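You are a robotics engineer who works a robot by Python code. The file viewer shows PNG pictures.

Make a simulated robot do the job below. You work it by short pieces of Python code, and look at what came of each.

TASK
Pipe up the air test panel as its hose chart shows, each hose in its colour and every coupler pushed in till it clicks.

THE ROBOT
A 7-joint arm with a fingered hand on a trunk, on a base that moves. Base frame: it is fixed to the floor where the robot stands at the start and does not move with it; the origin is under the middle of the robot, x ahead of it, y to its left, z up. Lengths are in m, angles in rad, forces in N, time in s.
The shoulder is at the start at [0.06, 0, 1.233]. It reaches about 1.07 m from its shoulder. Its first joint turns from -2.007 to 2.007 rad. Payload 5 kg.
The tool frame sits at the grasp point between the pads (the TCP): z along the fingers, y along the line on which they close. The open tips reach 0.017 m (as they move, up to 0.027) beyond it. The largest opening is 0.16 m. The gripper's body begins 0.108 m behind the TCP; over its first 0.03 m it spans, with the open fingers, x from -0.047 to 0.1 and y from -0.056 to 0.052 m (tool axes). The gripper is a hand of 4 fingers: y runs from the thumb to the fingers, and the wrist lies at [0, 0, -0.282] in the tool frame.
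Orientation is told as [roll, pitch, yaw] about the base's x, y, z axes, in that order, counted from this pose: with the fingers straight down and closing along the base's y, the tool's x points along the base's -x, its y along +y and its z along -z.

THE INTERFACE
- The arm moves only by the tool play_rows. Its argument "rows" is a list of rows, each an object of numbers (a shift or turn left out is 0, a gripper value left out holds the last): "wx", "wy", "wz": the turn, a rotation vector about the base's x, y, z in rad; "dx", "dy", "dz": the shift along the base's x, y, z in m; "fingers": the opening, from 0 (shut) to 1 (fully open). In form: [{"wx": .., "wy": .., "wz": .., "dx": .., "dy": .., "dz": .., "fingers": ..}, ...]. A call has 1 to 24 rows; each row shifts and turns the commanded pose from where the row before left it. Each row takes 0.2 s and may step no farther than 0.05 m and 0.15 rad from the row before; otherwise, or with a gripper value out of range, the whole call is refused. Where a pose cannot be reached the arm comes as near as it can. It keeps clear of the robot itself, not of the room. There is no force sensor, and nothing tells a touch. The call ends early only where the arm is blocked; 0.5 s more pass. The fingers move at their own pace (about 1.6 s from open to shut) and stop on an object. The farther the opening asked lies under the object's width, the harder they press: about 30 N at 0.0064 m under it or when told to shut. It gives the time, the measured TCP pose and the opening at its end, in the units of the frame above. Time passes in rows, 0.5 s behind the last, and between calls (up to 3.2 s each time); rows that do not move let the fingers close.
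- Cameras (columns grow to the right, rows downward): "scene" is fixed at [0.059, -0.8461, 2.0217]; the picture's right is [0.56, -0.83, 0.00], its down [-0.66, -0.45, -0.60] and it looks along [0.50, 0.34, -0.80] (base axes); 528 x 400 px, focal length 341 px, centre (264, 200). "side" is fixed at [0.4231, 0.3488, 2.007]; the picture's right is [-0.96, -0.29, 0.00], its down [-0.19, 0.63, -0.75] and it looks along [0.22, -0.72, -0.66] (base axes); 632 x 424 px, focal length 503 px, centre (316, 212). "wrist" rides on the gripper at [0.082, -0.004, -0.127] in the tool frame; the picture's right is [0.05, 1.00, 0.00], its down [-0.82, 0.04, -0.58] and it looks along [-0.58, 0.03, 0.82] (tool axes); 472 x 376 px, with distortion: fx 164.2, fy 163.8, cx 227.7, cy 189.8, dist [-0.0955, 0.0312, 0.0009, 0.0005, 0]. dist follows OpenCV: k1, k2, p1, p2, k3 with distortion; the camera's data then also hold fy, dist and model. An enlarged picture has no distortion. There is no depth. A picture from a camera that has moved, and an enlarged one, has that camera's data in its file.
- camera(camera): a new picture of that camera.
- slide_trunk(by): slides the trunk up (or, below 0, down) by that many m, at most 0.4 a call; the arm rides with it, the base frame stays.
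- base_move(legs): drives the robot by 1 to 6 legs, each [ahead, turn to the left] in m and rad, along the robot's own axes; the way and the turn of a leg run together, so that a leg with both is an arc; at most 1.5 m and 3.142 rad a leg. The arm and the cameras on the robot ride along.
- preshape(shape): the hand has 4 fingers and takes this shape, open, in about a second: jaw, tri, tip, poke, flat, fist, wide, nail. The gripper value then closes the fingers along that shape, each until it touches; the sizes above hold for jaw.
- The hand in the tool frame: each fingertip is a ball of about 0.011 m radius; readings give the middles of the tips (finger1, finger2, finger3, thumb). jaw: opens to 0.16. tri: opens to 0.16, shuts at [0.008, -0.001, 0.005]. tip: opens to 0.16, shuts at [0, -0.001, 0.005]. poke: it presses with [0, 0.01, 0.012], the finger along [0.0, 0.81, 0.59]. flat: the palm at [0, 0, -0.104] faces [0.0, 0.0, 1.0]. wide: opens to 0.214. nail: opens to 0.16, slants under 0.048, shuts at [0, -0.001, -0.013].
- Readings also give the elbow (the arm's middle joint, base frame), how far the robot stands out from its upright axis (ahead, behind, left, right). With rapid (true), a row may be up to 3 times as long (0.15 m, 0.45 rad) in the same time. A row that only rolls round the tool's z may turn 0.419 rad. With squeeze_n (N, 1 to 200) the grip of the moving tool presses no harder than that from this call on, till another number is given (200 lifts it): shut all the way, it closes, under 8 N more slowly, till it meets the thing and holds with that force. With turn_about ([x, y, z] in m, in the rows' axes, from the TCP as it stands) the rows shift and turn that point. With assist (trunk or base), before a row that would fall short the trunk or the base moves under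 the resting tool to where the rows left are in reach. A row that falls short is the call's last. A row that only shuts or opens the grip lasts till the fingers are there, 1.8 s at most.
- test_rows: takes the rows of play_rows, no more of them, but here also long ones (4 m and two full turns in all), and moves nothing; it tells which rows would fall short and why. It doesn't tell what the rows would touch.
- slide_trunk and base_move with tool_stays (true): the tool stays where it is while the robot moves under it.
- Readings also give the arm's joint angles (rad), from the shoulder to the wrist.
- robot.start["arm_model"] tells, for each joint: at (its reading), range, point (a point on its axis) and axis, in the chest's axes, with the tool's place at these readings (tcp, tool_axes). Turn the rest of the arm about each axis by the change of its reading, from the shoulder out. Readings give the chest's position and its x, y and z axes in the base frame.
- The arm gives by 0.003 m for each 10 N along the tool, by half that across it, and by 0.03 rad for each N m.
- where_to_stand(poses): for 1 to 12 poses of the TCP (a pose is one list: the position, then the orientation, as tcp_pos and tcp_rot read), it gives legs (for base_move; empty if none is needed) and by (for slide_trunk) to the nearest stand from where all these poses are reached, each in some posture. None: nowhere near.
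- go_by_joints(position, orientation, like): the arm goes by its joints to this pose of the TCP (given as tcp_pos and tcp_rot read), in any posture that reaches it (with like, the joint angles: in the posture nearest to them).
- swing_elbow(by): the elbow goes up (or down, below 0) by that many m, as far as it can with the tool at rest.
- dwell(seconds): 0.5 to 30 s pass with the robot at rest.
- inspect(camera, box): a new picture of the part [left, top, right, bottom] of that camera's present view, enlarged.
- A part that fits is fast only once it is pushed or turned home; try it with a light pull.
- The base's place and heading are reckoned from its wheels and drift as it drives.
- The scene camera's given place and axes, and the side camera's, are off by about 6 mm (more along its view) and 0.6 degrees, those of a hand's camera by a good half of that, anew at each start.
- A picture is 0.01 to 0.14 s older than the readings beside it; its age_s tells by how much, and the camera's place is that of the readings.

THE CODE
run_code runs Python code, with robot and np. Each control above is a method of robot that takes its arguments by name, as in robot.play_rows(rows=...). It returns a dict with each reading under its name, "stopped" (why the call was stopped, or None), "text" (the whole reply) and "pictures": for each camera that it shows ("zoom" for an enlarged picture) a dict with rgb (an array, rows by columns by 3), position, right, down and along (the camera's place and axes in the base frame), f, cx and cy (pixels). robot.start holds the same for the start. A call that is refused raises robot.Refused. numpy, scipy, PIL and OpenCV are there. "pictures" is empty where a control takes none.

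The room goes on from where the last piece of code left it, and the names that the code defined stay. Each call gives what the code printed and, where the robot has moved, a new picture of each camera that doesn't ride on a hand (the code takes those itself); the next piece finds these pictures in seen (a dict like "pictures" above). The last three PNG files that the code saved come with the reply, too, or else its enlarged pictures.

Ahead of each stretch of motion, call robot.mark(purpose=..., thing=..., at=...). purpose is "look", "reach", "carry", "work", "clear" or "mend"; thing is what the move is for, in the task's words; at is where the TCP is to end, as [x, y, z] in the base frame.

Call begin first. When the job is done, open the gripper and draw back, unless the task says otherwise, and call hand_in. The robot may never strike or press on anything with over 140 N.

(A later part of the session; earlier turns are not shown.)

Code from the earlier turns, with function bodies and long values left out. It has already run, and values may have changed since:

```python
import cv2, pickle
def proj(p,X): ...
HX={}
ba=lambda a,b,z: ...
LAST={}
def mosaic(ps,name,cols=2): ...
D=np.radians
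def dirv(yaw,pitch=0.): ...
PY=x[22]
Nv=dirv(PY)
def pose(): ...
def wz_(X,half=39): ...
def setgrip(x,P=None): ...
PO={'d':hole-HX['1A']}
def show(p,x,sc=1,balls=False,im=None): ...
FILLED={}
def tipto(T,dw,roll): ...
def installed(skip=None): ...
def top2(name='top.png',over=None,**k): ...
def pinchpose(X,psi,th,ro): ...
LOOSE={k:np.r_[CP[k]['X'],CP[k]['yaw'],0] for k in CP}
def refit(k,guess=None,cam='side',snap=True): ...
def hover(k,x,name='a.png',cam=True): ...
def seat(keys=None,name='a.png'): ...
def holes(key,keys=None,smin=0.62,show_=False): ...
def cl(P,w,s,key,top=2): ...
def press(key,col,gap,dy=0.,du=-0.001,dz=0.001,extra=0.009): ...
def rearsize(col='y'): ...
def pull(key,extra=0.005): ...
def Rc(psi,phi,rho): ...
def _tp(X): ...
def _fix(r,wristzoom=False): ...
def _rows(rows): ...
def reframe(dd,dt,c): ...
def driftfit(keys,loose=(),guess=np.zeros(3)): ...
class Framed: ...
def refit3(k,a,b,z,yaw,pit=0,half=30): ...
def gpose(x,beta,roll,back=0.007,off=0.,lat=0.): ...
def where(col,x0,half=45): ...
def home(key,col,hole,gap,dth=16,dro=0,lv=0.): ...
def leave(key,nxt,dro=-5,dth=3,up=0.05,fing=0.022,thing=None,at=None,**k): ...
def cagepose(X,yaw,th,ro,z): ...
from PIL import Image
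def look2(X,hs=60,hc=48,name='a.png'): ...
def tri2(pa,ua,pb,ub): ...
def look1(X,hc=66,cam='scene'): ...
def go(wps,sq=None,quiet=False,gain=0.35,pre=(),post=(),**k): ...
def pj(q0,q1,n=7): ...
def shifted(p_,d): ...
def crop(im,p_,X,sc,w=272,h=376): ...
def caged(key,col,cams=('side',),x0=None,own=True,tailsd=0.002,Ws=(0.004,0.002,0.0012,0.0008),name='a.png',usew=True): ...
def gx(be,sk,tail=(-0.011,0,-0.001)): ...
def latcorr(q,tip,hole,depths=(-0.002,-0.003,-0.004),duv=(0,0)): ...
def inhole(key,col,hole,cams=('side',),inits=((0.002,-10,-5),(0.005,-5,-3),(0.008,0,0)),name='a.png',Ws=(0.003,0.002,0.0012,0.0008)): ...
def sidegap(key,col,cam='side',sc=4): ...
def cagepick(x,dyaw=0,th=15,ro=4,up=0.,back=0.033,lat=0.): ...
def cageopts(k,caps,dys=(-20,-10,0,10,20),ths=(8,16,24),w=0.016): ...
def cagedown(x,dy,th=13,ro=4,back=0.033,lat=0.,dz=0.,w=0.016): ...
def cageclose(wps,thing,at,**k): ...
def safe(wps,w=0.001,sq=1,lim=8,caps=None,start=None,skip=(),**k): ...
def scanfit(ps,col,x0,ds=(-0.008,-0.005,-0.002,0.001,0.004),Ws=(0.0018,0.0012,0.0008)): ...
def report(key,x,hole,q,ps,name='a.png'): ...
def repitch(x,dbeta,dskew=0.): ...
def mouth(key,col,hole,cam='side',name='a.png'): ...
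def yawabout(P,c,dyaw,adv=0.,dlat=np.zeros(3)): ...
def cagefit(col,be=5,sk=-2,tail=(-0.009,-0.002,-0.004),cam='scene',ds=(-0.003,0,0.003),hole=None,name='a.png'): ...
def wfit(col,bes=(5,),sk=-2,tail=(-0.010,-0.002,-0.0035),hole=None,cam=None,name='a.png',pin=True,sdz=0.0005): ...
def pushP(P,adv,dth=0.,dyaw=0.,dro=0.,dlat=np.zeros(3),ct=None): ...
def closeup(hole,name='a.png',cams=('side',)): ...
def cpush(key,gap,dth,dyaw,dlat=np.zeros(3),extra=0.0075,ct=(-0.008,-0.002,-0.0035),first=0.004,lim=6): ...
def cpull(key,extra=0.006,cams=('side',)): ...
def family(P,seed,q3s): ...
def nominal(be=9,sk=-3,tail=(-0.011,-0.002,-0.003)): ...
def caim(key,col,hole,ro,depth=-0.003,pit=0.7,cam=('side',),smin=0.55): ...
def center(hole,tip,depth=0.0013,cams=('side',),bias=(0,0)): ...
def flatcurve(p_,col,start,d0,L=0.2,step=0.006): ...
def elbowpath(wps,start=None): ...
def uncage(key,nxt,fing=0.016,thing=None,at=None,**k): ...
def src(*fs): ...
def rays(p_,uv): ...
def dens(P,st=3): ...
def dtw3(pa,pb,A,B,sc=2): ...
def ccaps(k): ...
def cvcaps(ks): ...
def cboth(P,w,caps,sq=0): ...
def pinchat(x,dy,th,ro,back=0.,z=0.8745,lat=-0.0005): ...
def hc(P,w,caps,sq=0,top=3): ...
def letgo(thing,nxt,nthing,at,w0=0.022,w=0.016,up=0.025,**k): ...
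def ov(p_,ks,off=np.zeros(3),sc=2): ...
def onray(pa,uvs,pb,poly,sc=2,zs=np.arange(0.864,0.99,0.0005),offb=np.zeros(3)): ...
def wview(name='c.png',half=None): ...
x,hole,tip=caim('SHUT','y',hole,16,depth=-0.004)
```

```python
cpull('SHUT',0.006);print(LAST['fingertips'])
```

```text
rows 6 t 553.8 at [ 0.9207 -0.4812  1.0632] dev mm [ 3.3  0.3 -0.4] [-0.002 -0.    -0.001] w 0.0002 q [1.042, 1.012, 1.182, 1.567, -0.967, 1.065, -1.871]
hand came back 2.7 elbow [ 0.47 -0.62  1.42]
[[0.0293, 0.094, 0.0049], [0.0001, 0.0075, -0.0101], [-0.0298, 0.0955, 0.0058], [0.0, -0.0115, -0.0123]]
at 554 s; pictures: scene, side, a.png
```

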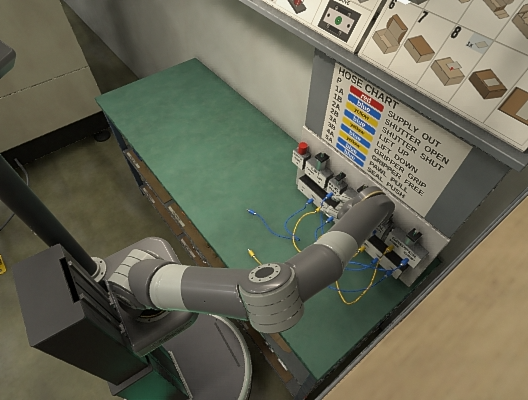

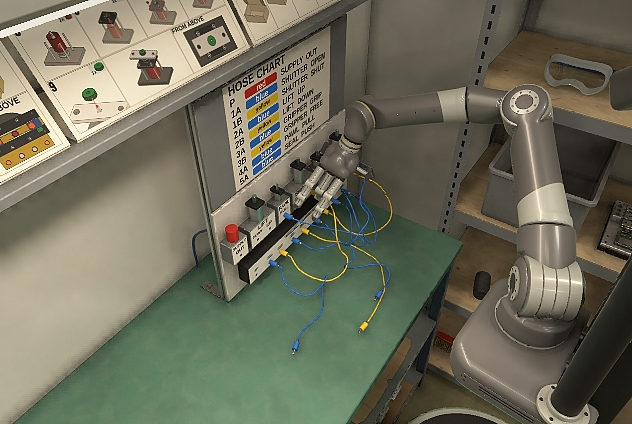

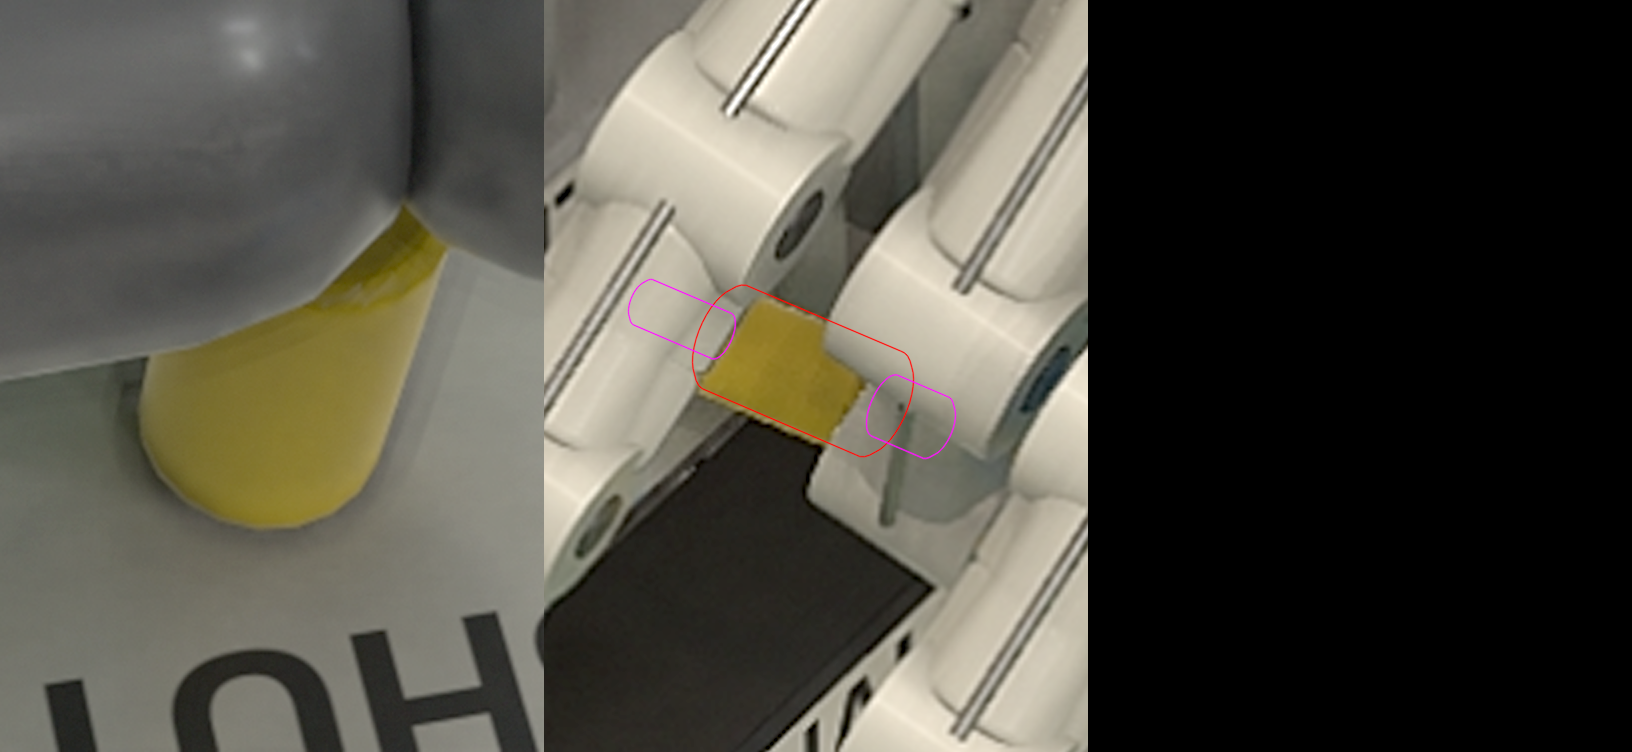

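```python
FILLED['SHUT']='y'
refit('B1a',(0.773,-0.138,108));refit('Y1a',(0.657,-0.29,88));refit('B2b',(0.677,-0.41,90))
for be in(9,16):
  nominal(be,-2)
  for ro in(-8,4,14,22,30):
    print(be,ro,[(yw,cl(pushP(tipto(HX['OPEN']+PO['d']+0.001*Nv,dirv(PY,0),D(ro)),0.0137,16-be,yw,0,np.zeros(3),(-0.008,-0.002,-0.0035)),0.001,1,'OPEN',2)) for yw in(-4,0,4)])
```

```text
B1a side [ 0.7732 -0.1356] 109.3 81 0.36
Y1a side [ 0.6576 -0.2869] 84.9 80 0.34
B2b side [ 0.6768 -0.406 ] 90.2 81 0.3
9 -8 [(-4, [(-3.9, 'front', 'pawl'), (3.0, 'front', 'lift')]), (0, [(3.2, 'front', 'pawl'), (6.2, 'front', 'lift')]), (4, [(7.8, 'thumb', 'SHUT'), (9.3, 'front', 'PULL')])]
9 4 [(-4, [(-3.8, 'front', 'pawl'), (2.3, 'front', 'lift')]), (0, [(2.7, 'thumb', 'SHUT'), (3.4, 'front', 'pawl')]), (4, [(0.8, 'thumb', 'SHUT'), (10.5, 'front', 'pawl')])]
9 14 [(-4, [(-4.0, 'front', 'pawl'), (2.0, 'thumb', 'SHUT')]), (0, [(-0.5, 'thumb', 'SHUT'), (2.8, 'front', 'pawl')]), (4, [(-2.7, 'thumb', 'SHUT'), (9.8, 'front', 'pawl')])]
9 22 [(-4, [(-3.7, 'front', 'pawl'), (1.9, 'thumb', 'SHUT')]), (0, [(-0.6, 'thumb', 'SHUT'), (2.8, 'front', 'pawl')]), (4, [(-3.7, 'thumb', 'SHUT'), (9.4, 'front', 'pawl')])]
9 30 [(-4, [(-3.2, 'front', 'pawl'), (-1.2, 'front', 'cp')]), (0, [(-0.3, 'thumb', 'SHUT'), (2.8, 'front', 'pawl')]), (4, [(-4.0, 'thumb', 'SHUT'), (8.9, 'front', 'pawl')])]
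16 -8 [(-4, [(-4.0, 'front', 'pawl'), (3.0, 'front', 'lift')]), (0, [(3.1, 'front', 'pawl'), (6.2, 'front', 'lift')]), (4, [(7.5, 'thumb', 'SHUT'), (9.1, 'front', 'PULL')])]
16 4 [(-4, [(-3.8, 'front', 'pawl'), (2.2, 'front', 'lift')]), (0, [(2.5, 'thumb', 'SHUT'), (3.3, 'front', 'pawl')]), (4, [(0.7, 'thumb', 'SHUT'), (10.4, 'front', 'pawl')])]
16 14 [(-4, [(-4.0, 'front', 'pawl'), (2.0, 'thumb', 'SHUT')]), (0, [(-0.5, 'thumb', 'SHUT'), (2.8, 'front', 'pawl')]), (4, [(-2.7, 'thumb', 'SHUT'), (9.8, 'front', 'pawl')])]
16 22 [(-4, [(-3.7, 'front', 'pawl'), (2.0, 'thumb', 'SHUT')]), (0, [(-0.4, 'thumb', 'SHUT'), (2.8, 'front', 'pawl')]), (4, [(-3.8, 'thumb', 'SHUT'), (9.4, 'front', 'pawl')])]
16 30 [(-4, [(-3.3, 'front', 'pawl'), (-1.3, 'front', 'cp')]), (0, [(-0.2, 'thumb', 'SHUT'), (2.8, 'front', 'pawl')]), (4, [(-3.9, 'thumb', 'SHUT'), (8.9, 'front', 'pawl')])]
at 554 s; pictures: 2905_zoom.png, 2907_zoom.png, 2909_zoom.png
```

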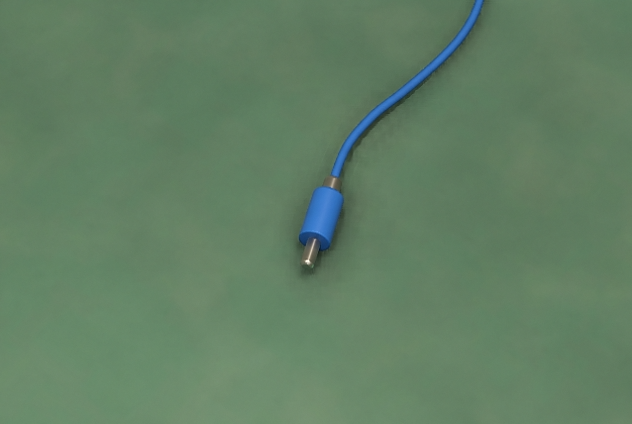

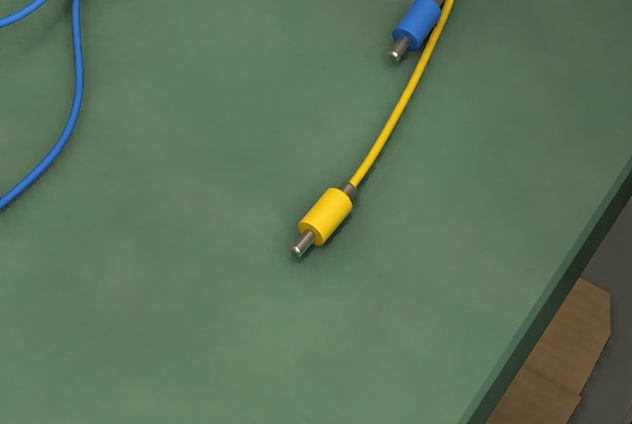

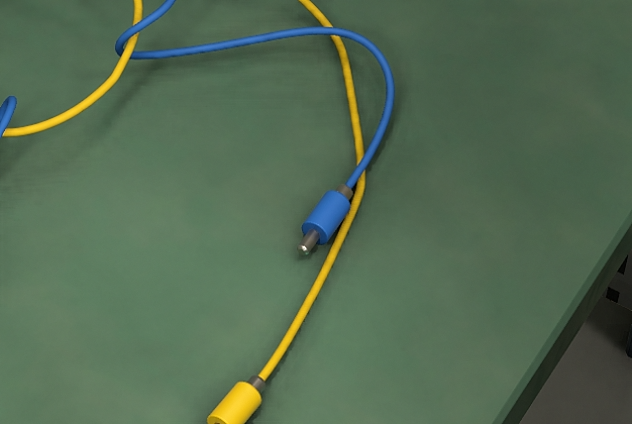

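```python
nominal(11,-2)
for ro in(-6,-10,-14):
  for th in(14,20):
    print(ro,th,[(yw,cl(pushP(tipto(HX['OPEN']+PO['d']+0.001*Nv,dirv(PY,0),D(ro)),0.0137,th-11,yw,0,np.zeros(3),(-0.008,-0.002,-0.0035)),0.001,1,'OPEN',2)) for yw in(4,7)])
x=LOOSE['B1a'].copy();x[:3]+=PO['d']
HV=cagepick(x,-15,12,4,0.05,0.031)
W=[pinchpose(ba(0.84,-0.46,1.12),12,14,12),pinchpose(ba(0.76,-0.28,1.05),55,10,6),HV]
p,R=pose();P1=(p-0.022*R[:,2]-0.002*Nv,R,0.012)
print(safe([P1]+W,w=0.016,sq=0,caps=installed('SHUT')));elbowpath([P1]+W)
```

```text
-6 14 [(4, [(6.5, 'thumb', 'SHUT'), (10.1, 'front', 'PULL')]), (7, [(5.7, 'thumb', 'SHUT'), (10.8, 'front', 'PULL')])]
-6 20 [(4, [(6.3, 'thumb', 'SHUT'), (10.4, 'front', 'pawl')]), (7, [(5.3, 'thumb', 'SHUT'), (11.3, 'front', 'PULL')])]
-10 14 [(4, [(8.2, 'front', 'PULL'), (9.2, 'thumb', 'SHUT')]), (7, [(8.4, 'thumb', 'SHUT'), (9.0, 'front', 'PULL')])]
-10 20 [(4, [(8.8, 'front', 'PULL'), (8.8, 'thumb', 'SHUT')]), (7, [(7.9, 'thumb', 'SHUT'), (9.9, 'front', 'PULL')])]
-14 14 [(4, [(7.3, 'front', 'PULL'), (11.7, 'front', 'pawl')]), (7, [(8.2, 'front', 'PULL'), (11.2, 'thumb', 'SHUT')])]
-14 20 [(4, [(7.8, 'front', 'PULL'), (10.9, 'front', 'pawl')]), (7, [(9.0, 'front', 'PULL'), (10.5, 'thumb', 'SHUT')])]
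clear 61 [(10.1, 0, 'thumb', 'PUSH'), (31.6, 0, 'palm', 'cse'), (33.7, 0, 'thumb', 'seal'), (48.6, 60, 'thumb', 'bench')]
track [ 0.5   1.12  1.08  1.86 -1.27  1.04 -2.57] (np.float64(0.0), np.float64(0.44), np.float64(0.07))
16 rows: every row is in reach
True
elbow b min -0.615 end [ 0.61 -0.5   1.38]
at 554 s; pictures: scene, side
```

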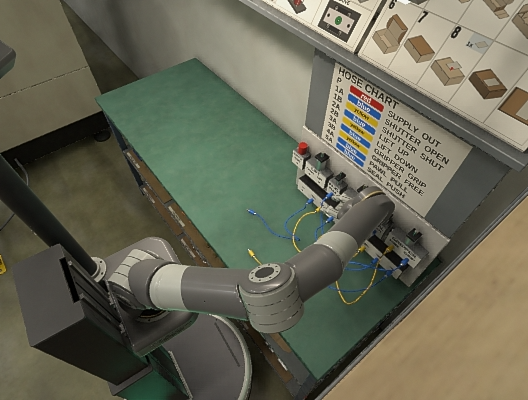

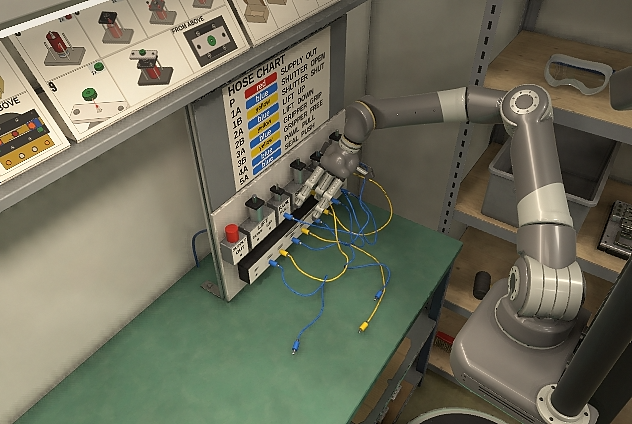

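```python
uncage('SHUT',W,thing='tail of the blue 1A coupler',at=cagepick(x,-15,12,4,0,0.031)[0])
seat(['SHUT','1B','GRIP'],'b.png')
x,im=hover('B1a',x);Image.fromarray(im).save('a.png')
```

```text
clear 61 [(10.1, 0, 'thumb', 'PUSH'), (31.6, 0, 'palm', 'cse'), (33.7, 0, 'thumb', 'seal'), (48.6, 60, 'thumb', 'bench')]
track [ 0.5   1.12  1.08  1.86 -1.27  1.04 -2.57] (np.float64(0.0), np.float64(0.44), np.float64(0.07))
16 rows: every row is in reach
rows 15 t 558.4 at [ 0.7829 -0.162   0.912 ] dev mm [ 1.3 -1.   2. ] [ 0.002 -0.003 -0.001] w 0.0169 q [0.513, 1.141, 1.1, 1.861, -1.299, 1.054, -2.559]
SHUT [(-0.0, 155, 0.65), (-0.4, 77, 0.58), (-0.8, 78, 0.73)]
1B [(0.2, 125, 0.49), (0.3, 57, 0.65), (0.0, 68, 0.37)]
GRIP [(0.2, 154, 0.27), (-0.1, 76, 0.42), (-0.9, 78, 0.18)]
hover fit [ 0.7719 -0.1319  0.8685] 110.6 77 0.28 shift [-3.4  3.1 -2. ]
at 558 s; pictures: scene, side, b.png, a.png
```

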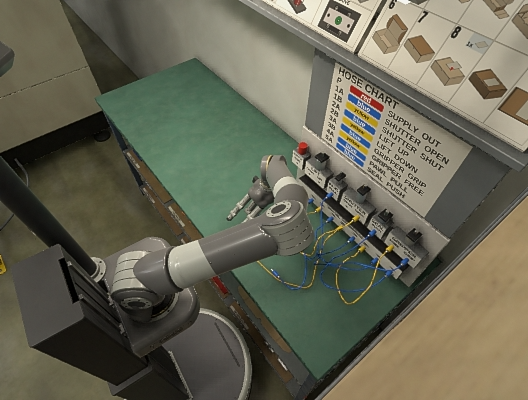

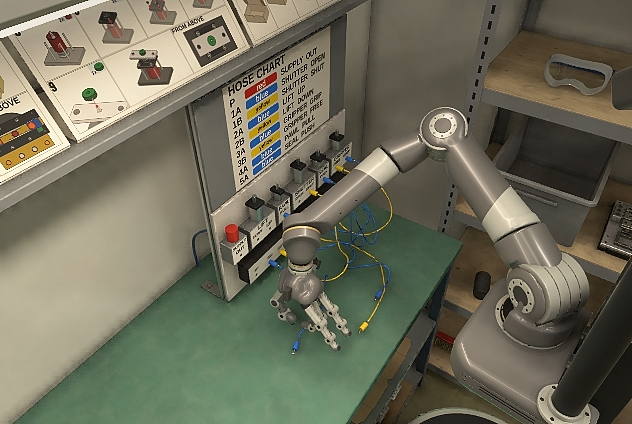

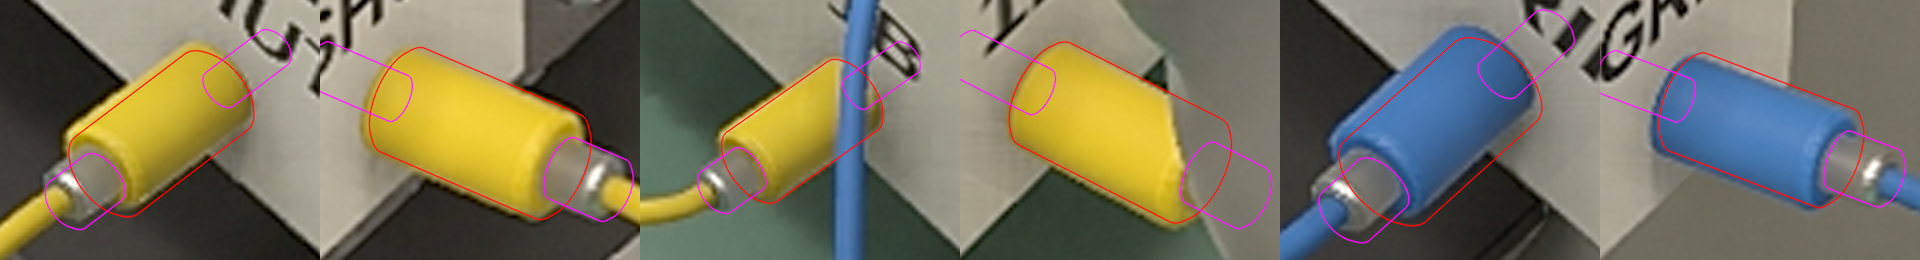

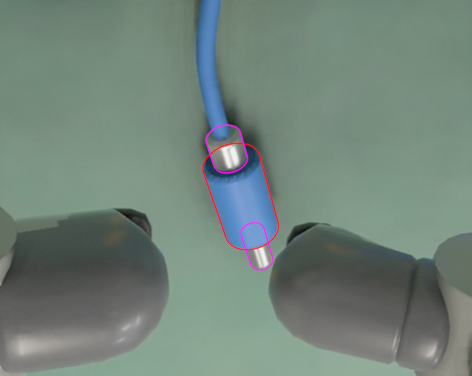

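```python
cagedown(x,-15,12,4,back=0.0315)
p,R=pose();y,_=hover('B1a',x);print('tail in hand',np.round(1000*R.T@(y[:3]-0.02*dirv(y[3])-p),1))
nominal(11,-2)
W=[(p+[0,0,0.014],R,0.007),pinchpose(ba(0.75,-0.22,0.96),70,10,3),pinchpose(ba(0.76,-0.35,1.06),25,11,-3),pinchpose(ba(0.83,-0.42,1.10),6,12,-8),tipto(HX['OPEN']+PO['d']-0.018*Nv,dirv(PY,D(1.5)),D(-9))+(0.014,)]
elbowpath(W);print(safe(W,vmax=0.03,skip=('thumb','finger','rear','front')))
```

```text
rows 7 t 559.9 at [ 0.7798 -0.1589  0.8613] dev mm [0.2 0.8 0. ] [ 0.002 -0.001 -0.001] w 0.0167 q [0.466, 1.216, 1.026, 1.84, -1.354, 0.986, -2.524]
[[0.0006, 0.0193, -0.0122], [-0.0006, -0.0211, -0.0138]]
hover fit [ 0.7725 -0.1333  0.8691] 110.2 75 0.32 shift [ 0.6 -1.4  0.6]
tail in hand [-8.2  0.3 -6.2]
elbow b min -0.53 end [ 0.5  -0.48  1.52]
clear 57 [(15.4, 56, 'front', 'PULL'), (32.3, 56, 'thumb', 'SHUT'), (35.2, 56, 'front', 'pawl'), (67.5, 52, 'finger', 'PULL')]
track [ 0.65  0.67  0.84  1.76 -1.14  0.99 -1.37] (np.float64(0.0), np.float64(0.38), np.float64(0.11))
21 rows: every row is in reach
True
at 560 s; pictures: scene, side, a.png
```

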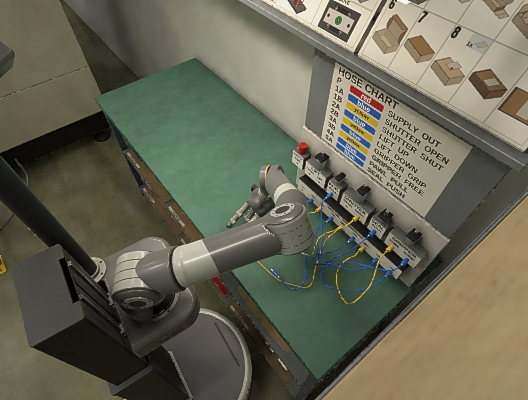

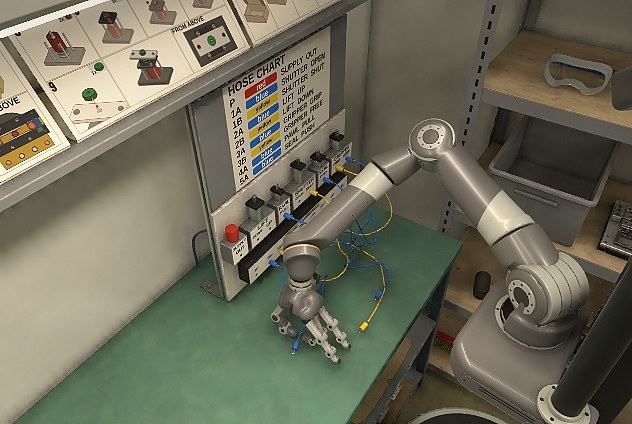

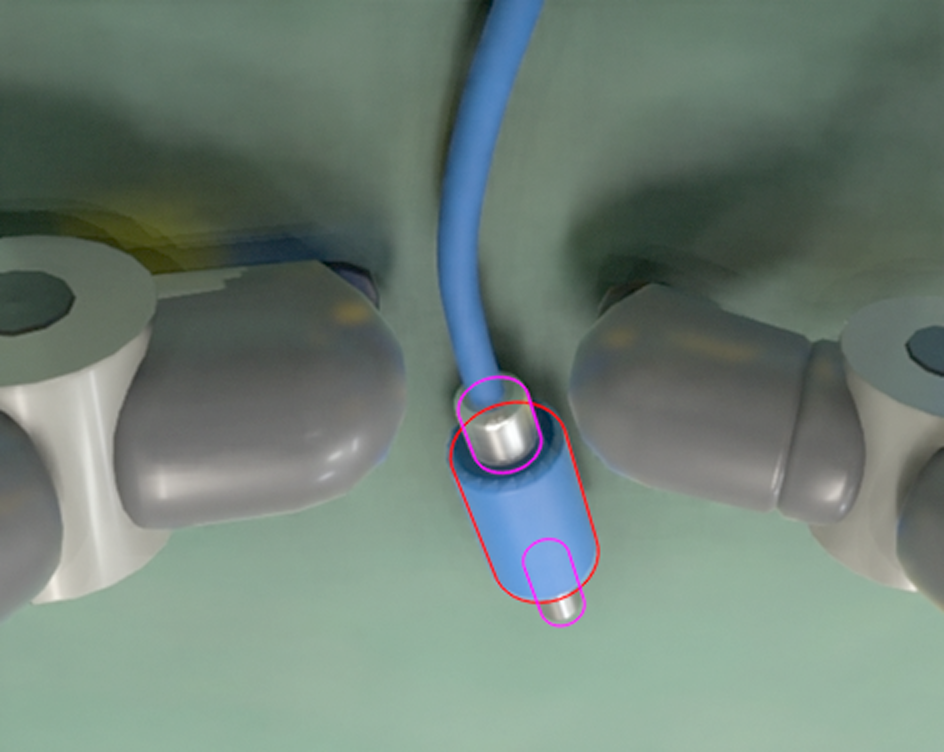

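```python
cageclose(W,'blue hose from 1A to SHUTTER OPEN',W[-1][0],vmax=0.03,post=[{}])
hole=holes('OPEN','self');x,tip=wfit('b',(4,9,14,19),hole=hole,cam=('side','scene'),tail=(-0.011,-0.002,-0.003),sdz=0.0002,name='b.png')
top2(a0=0.55,a1=1.0,b0=-0.78,b1=0.0,res=0.0008)
```

```text
rows 22 t 566.0 at [ 0.8965 -0.4285  1.0604] dev mm [ 1.1  0.2 -1. ] [0.    0.007 0.005] w 0.0002 q [0.73, 0.74, 0.981, 1.756, -1.279, 1.084, -1.337]
[[0.0306, 0.0943, 0.0051], [0.0014, 0.0067, -0.0096], [-0.0301, 0.0936, 0.0051], [-0.0004, -0.0115, -0.0136]]
holes [('DOWN', 0.12), ('UP', 0.05), ('OPEN', 0.98)] err 0.01 off [ 1.7  0.7 -0.9]
4 -> 3.8 {'s': (39, 0.4), 'p': (12, 0.9), 't': (5, 0.6)}
9 -> 4.0 {'s': (40, 0.9), 'p': (10, 0.8), 't': (10, 0.7)}
14 -> 16.7 {'s': (47, 0.9), 'p': (4, 0.7), 't': (3, 3.3)}
19 -> 16.5 {'s': (47, 1.2), 'p': (4, 4.0), 't': (5, 2.4)}
tail [-9.5 -2.3 -3. ] beta 3.8 skew -3.3 | yaw -0.1 pitch 8.8 tip from hole [-19.4  -0.6   5.8]
at 568 s; pictures: scene, side, a.png, b.png, top.png
```

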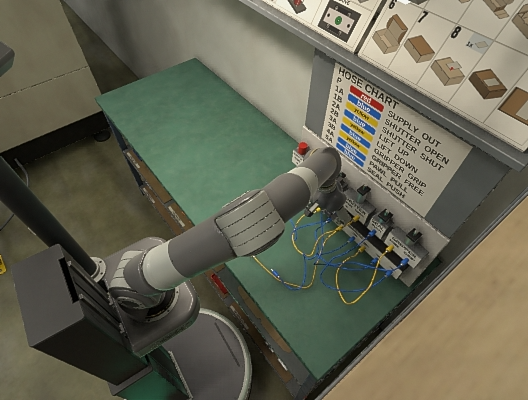

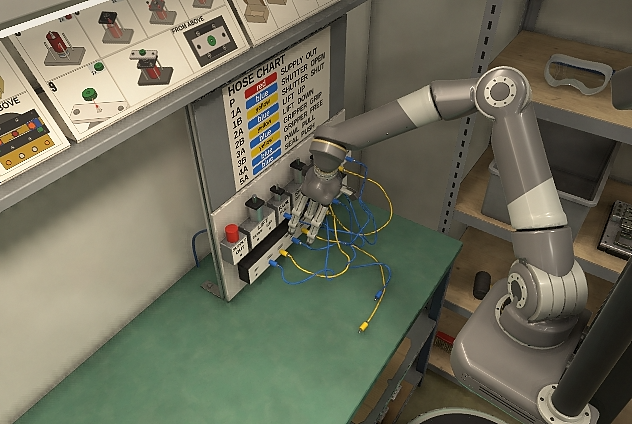

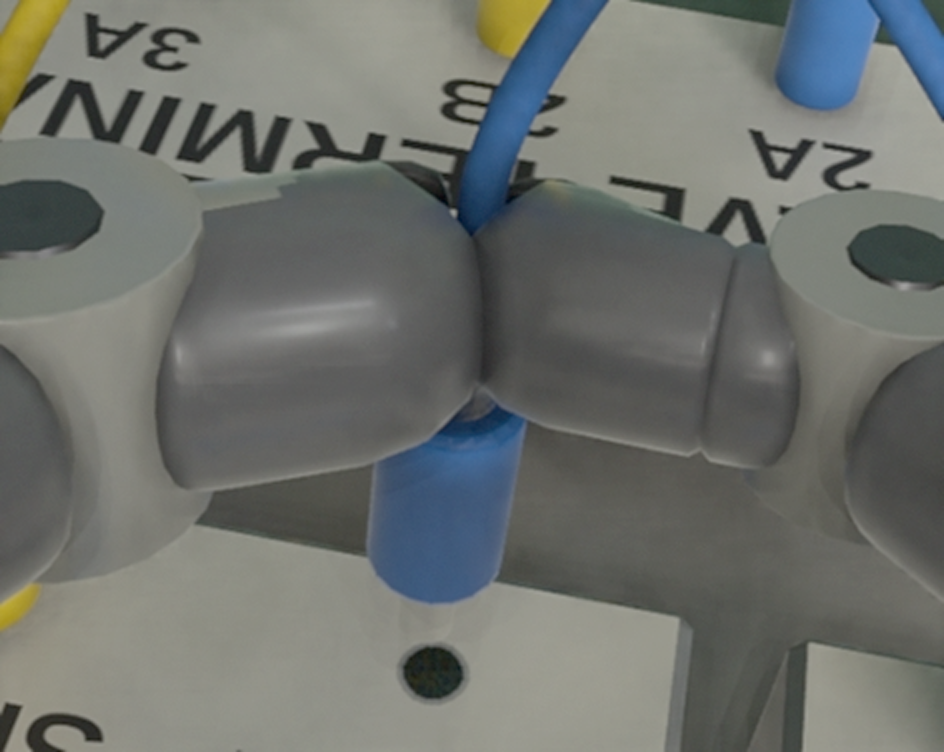

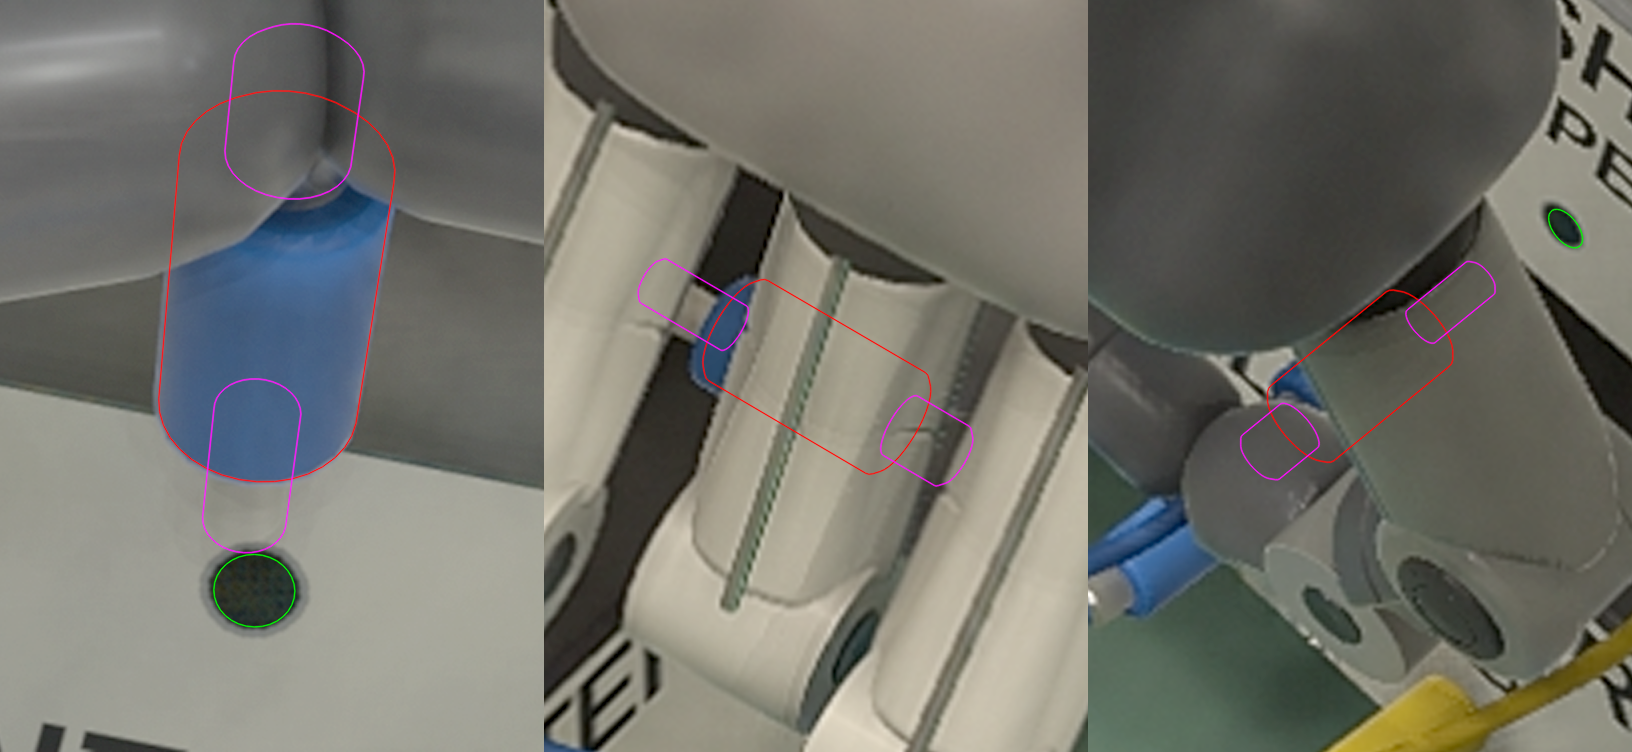

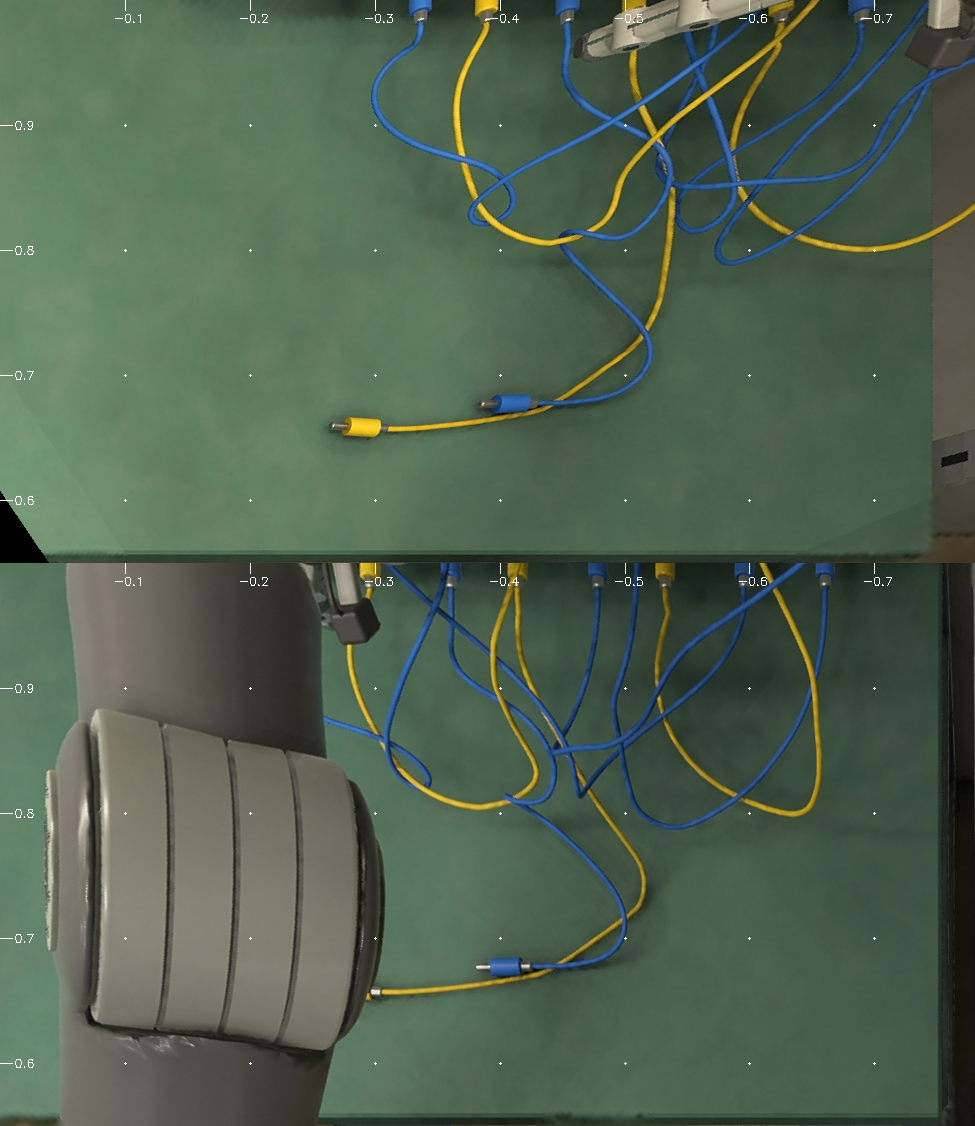

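```python
def pinview(cands,name='a.png',half=22):
    x0=cands[0];q=wz_(x0[:3]+0.008*dirv(x0[3],x0[4]),half);g=np.asarray(q['rgb']).astype(np.float32);u,v=proj(q,x0[:3]+0.019*dirv(x0[3],x0[4])).astype(int)
    m=np.median(g[max(v-25,0):v+25,max(u-45,0):u+45].mean(2));e=np.clip((cv2.GaussianBlur(g,(0,0),1.2)-m)*4+128,0,255).astype(np.uint8);q2=dict(q,rgb=e)
    mosaic([cv2.resize(e,None,fx=1.5,fy=1.5)]+[cv2.resize(show(q2,c),None,fx=1.5,fy=1.5) for c in cands],name,2)
cs=[]
for be in(4,7,10):
    y,_=wfit('b',(be,),-3,(-0.011,-0.002,-0.003),hole=hole,pin=False,sdz=0.0002,name='c.png');cs.append(y)
pinview(cs)
```

```text
4 -> 4.0 {'s': (36, 0.4), 't': (6, 0.5)}
tail [-9.6 -2.3 -3. ] beta 4.0 skew -3.2 | yaw -0.1 pitch 8.5 tip from hole [-19.3  -0.5   5.6]
7 -> 7.0 {'s': (40, 0.4), 't': (7, 0.2)}
tail [-11.1  -2.4  -3. ] beta 7.0 skew -3.1 | yaw -0.4 pitch 5.6 tip from hole [-17.5  -0.8   3.7]
10 -> 9.9 {'s': (40, 0.6), 't': (7, 0.5)}
tail [-12.7  -2.5  -3.1] beta 9.9 skew -2.7 | yaw -0.4 pitch 2.6 tip from hole [-15.8  -0.8   1.9]
at 568 s; pictures: c.png, a.png
```

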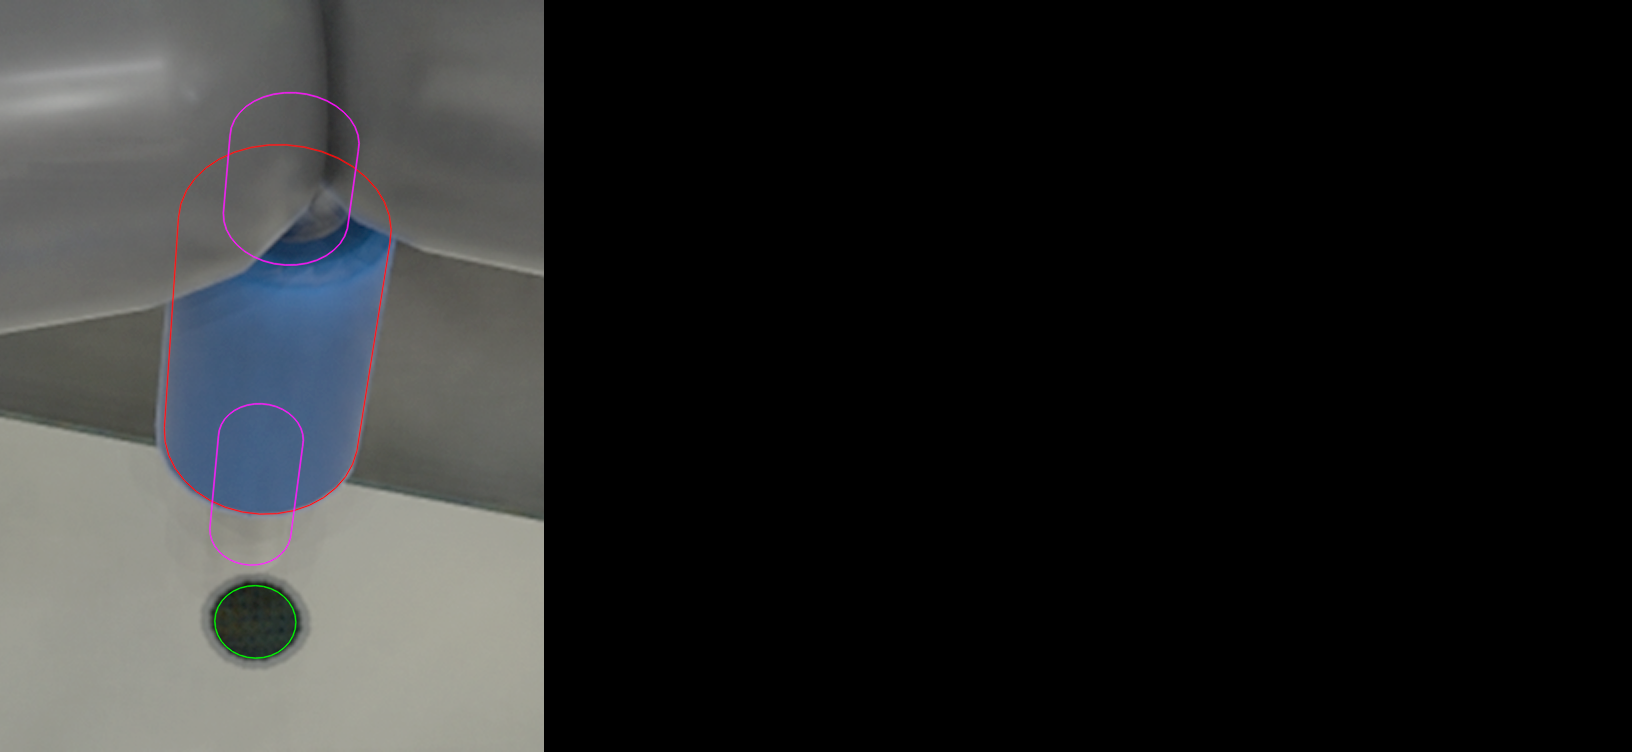

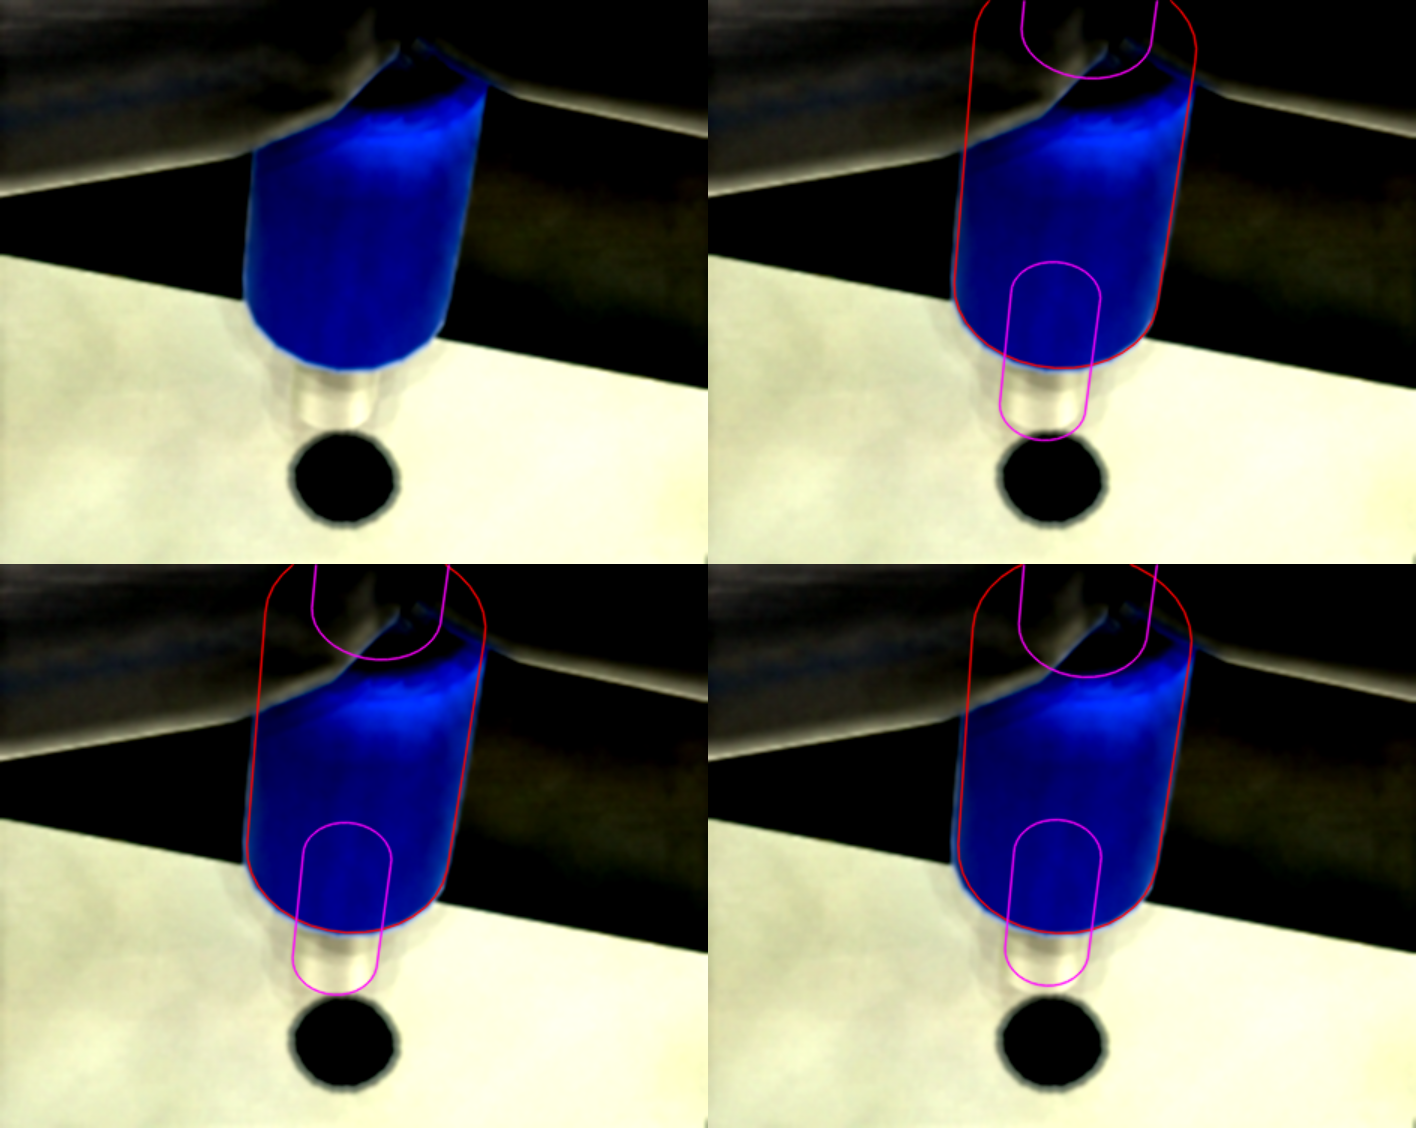

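```python
x,tip=wfit('b',(6.8,),-3,(-0.0105,-0.002,-0.0035),hole=hole,pin=False,sdz=0.0002,name='c.png')
setgrip(x);x,hole,tip=caim('OPEN','b',hole,-9,pit=1.5)
```

```text
6.8 -> 6.8 {'s': (38, 0.5), 't': (6, 0.5)}
tail [-10.5  -2.6  -3.5] beta 6.8 skew -2.7 | yaw -0.0 pitch 5.7 tip from hole [-18.2  -0.6   4.2]
[(8.5, 'front', 'PULL'), (18.9, 'thumb', 'SHUT')]
rows 5 t 569.4 at [ 0.9111 -0.4279  1.0601] dev mm [-0.8  0.2  0.1] [ 0.001 -0.001 -0.003] w 0.0002 q [0.667, 0.798, 0.96, 1.634, -1.281, 1.22, -1.442]
holes [('DOWN', 0.18), ('UP', 0.04), ('OPEN', 0.6)] err 0.0 off [ 1.6  0.9 -1.1]
6.775888812969151 -> 6.6 {'s': (43, 0.4), 'p': (33, 0.1), 't': (4, 2.8)}
tail [-10.2  -2.   -3.6] beta 6.6 skew -4.1 | yaw -1.3 pitch 1.9 tip from hole [-3.1 -0.6  0.5]
at 569 s; pictures: scene, side, c.png, a.png
```

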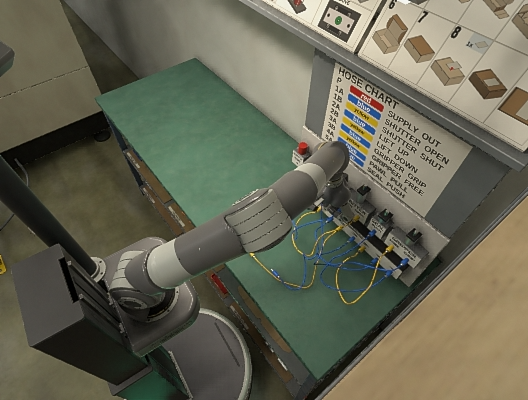

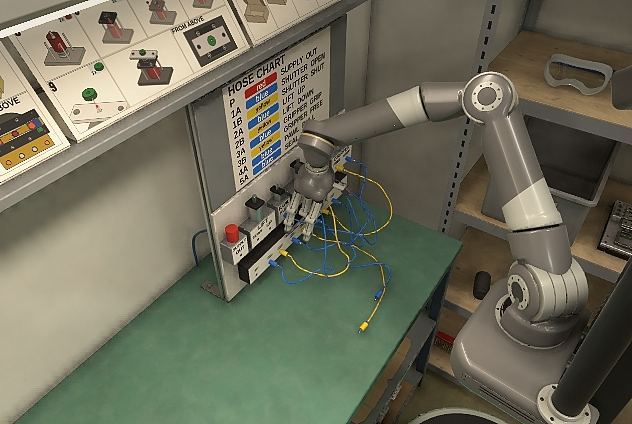

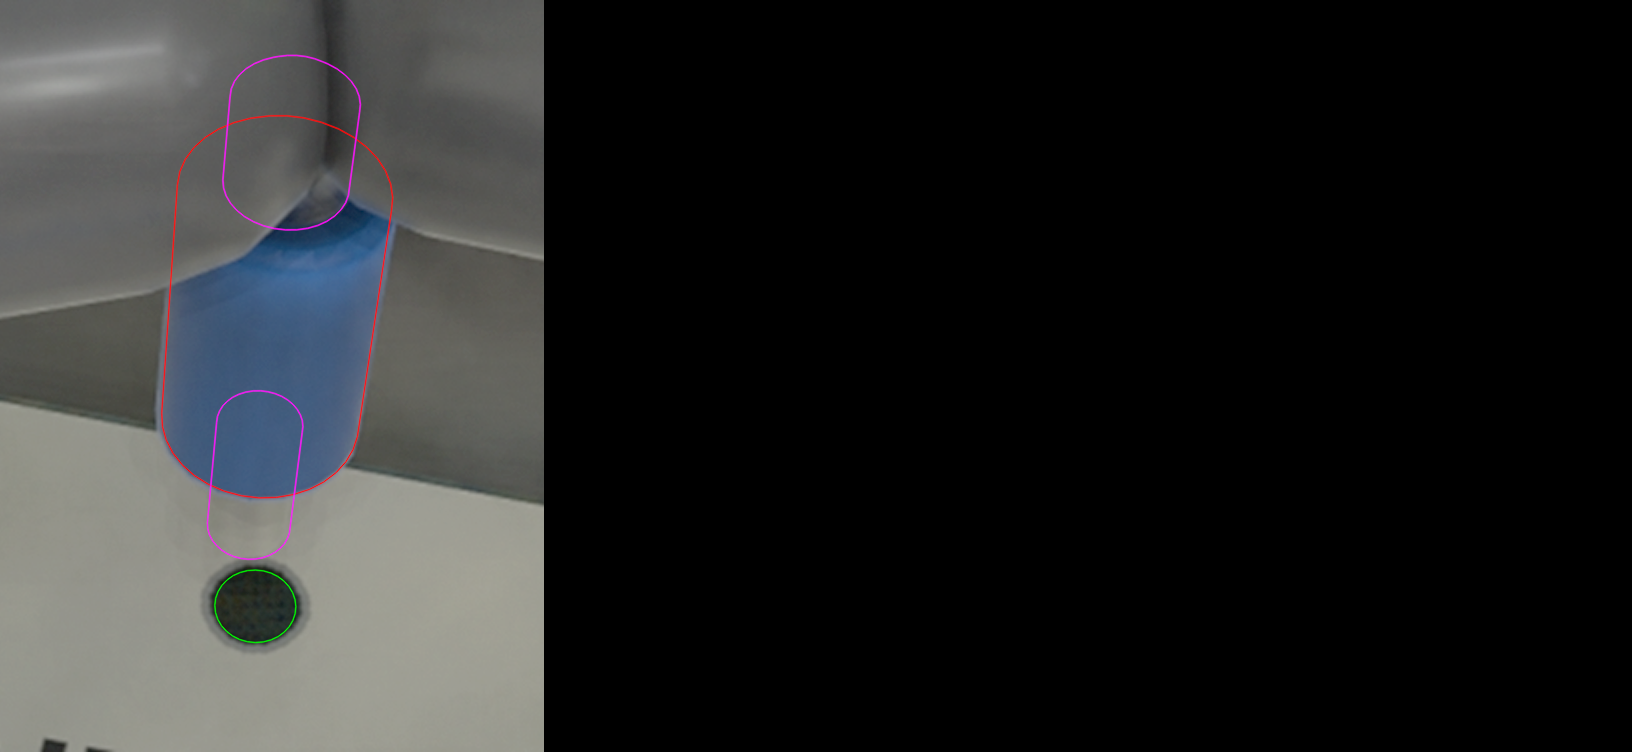

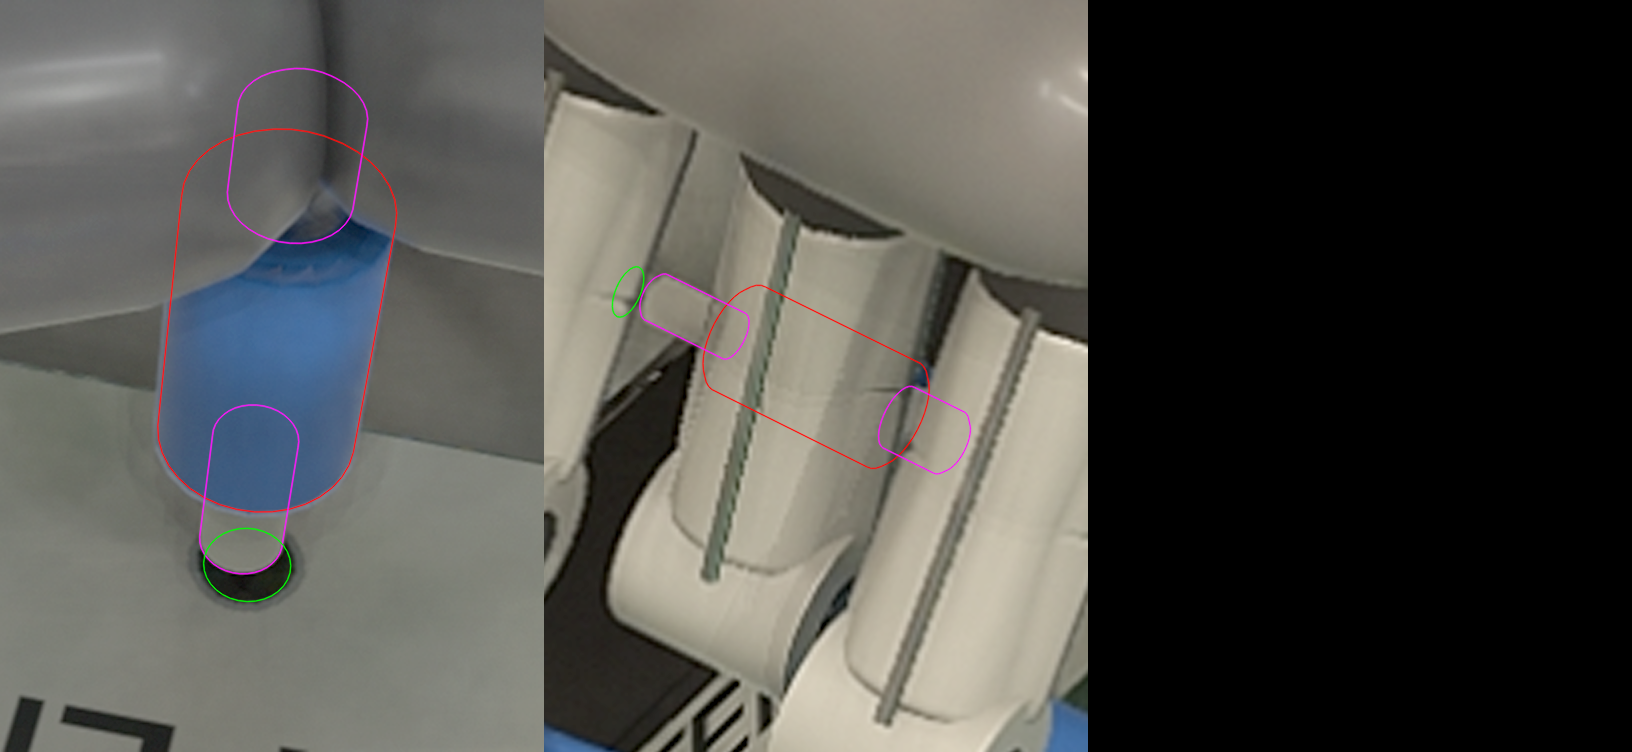

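```python
setgrip(x);center(hole,tip,bias=(-0.0001,0))
```

```text
rows 4 t 570.3 at [ 0.9155 -0.4274  1.0596] dev mm [-1.2  0.6 -1.6] [ 0.002  0.    -0.003] w 0.0002 q [0.654, 0.808, 0.953, 1.618, -1.285, 1.225, -1.447]
at 570 s; pictures: scene, side, a.png
```

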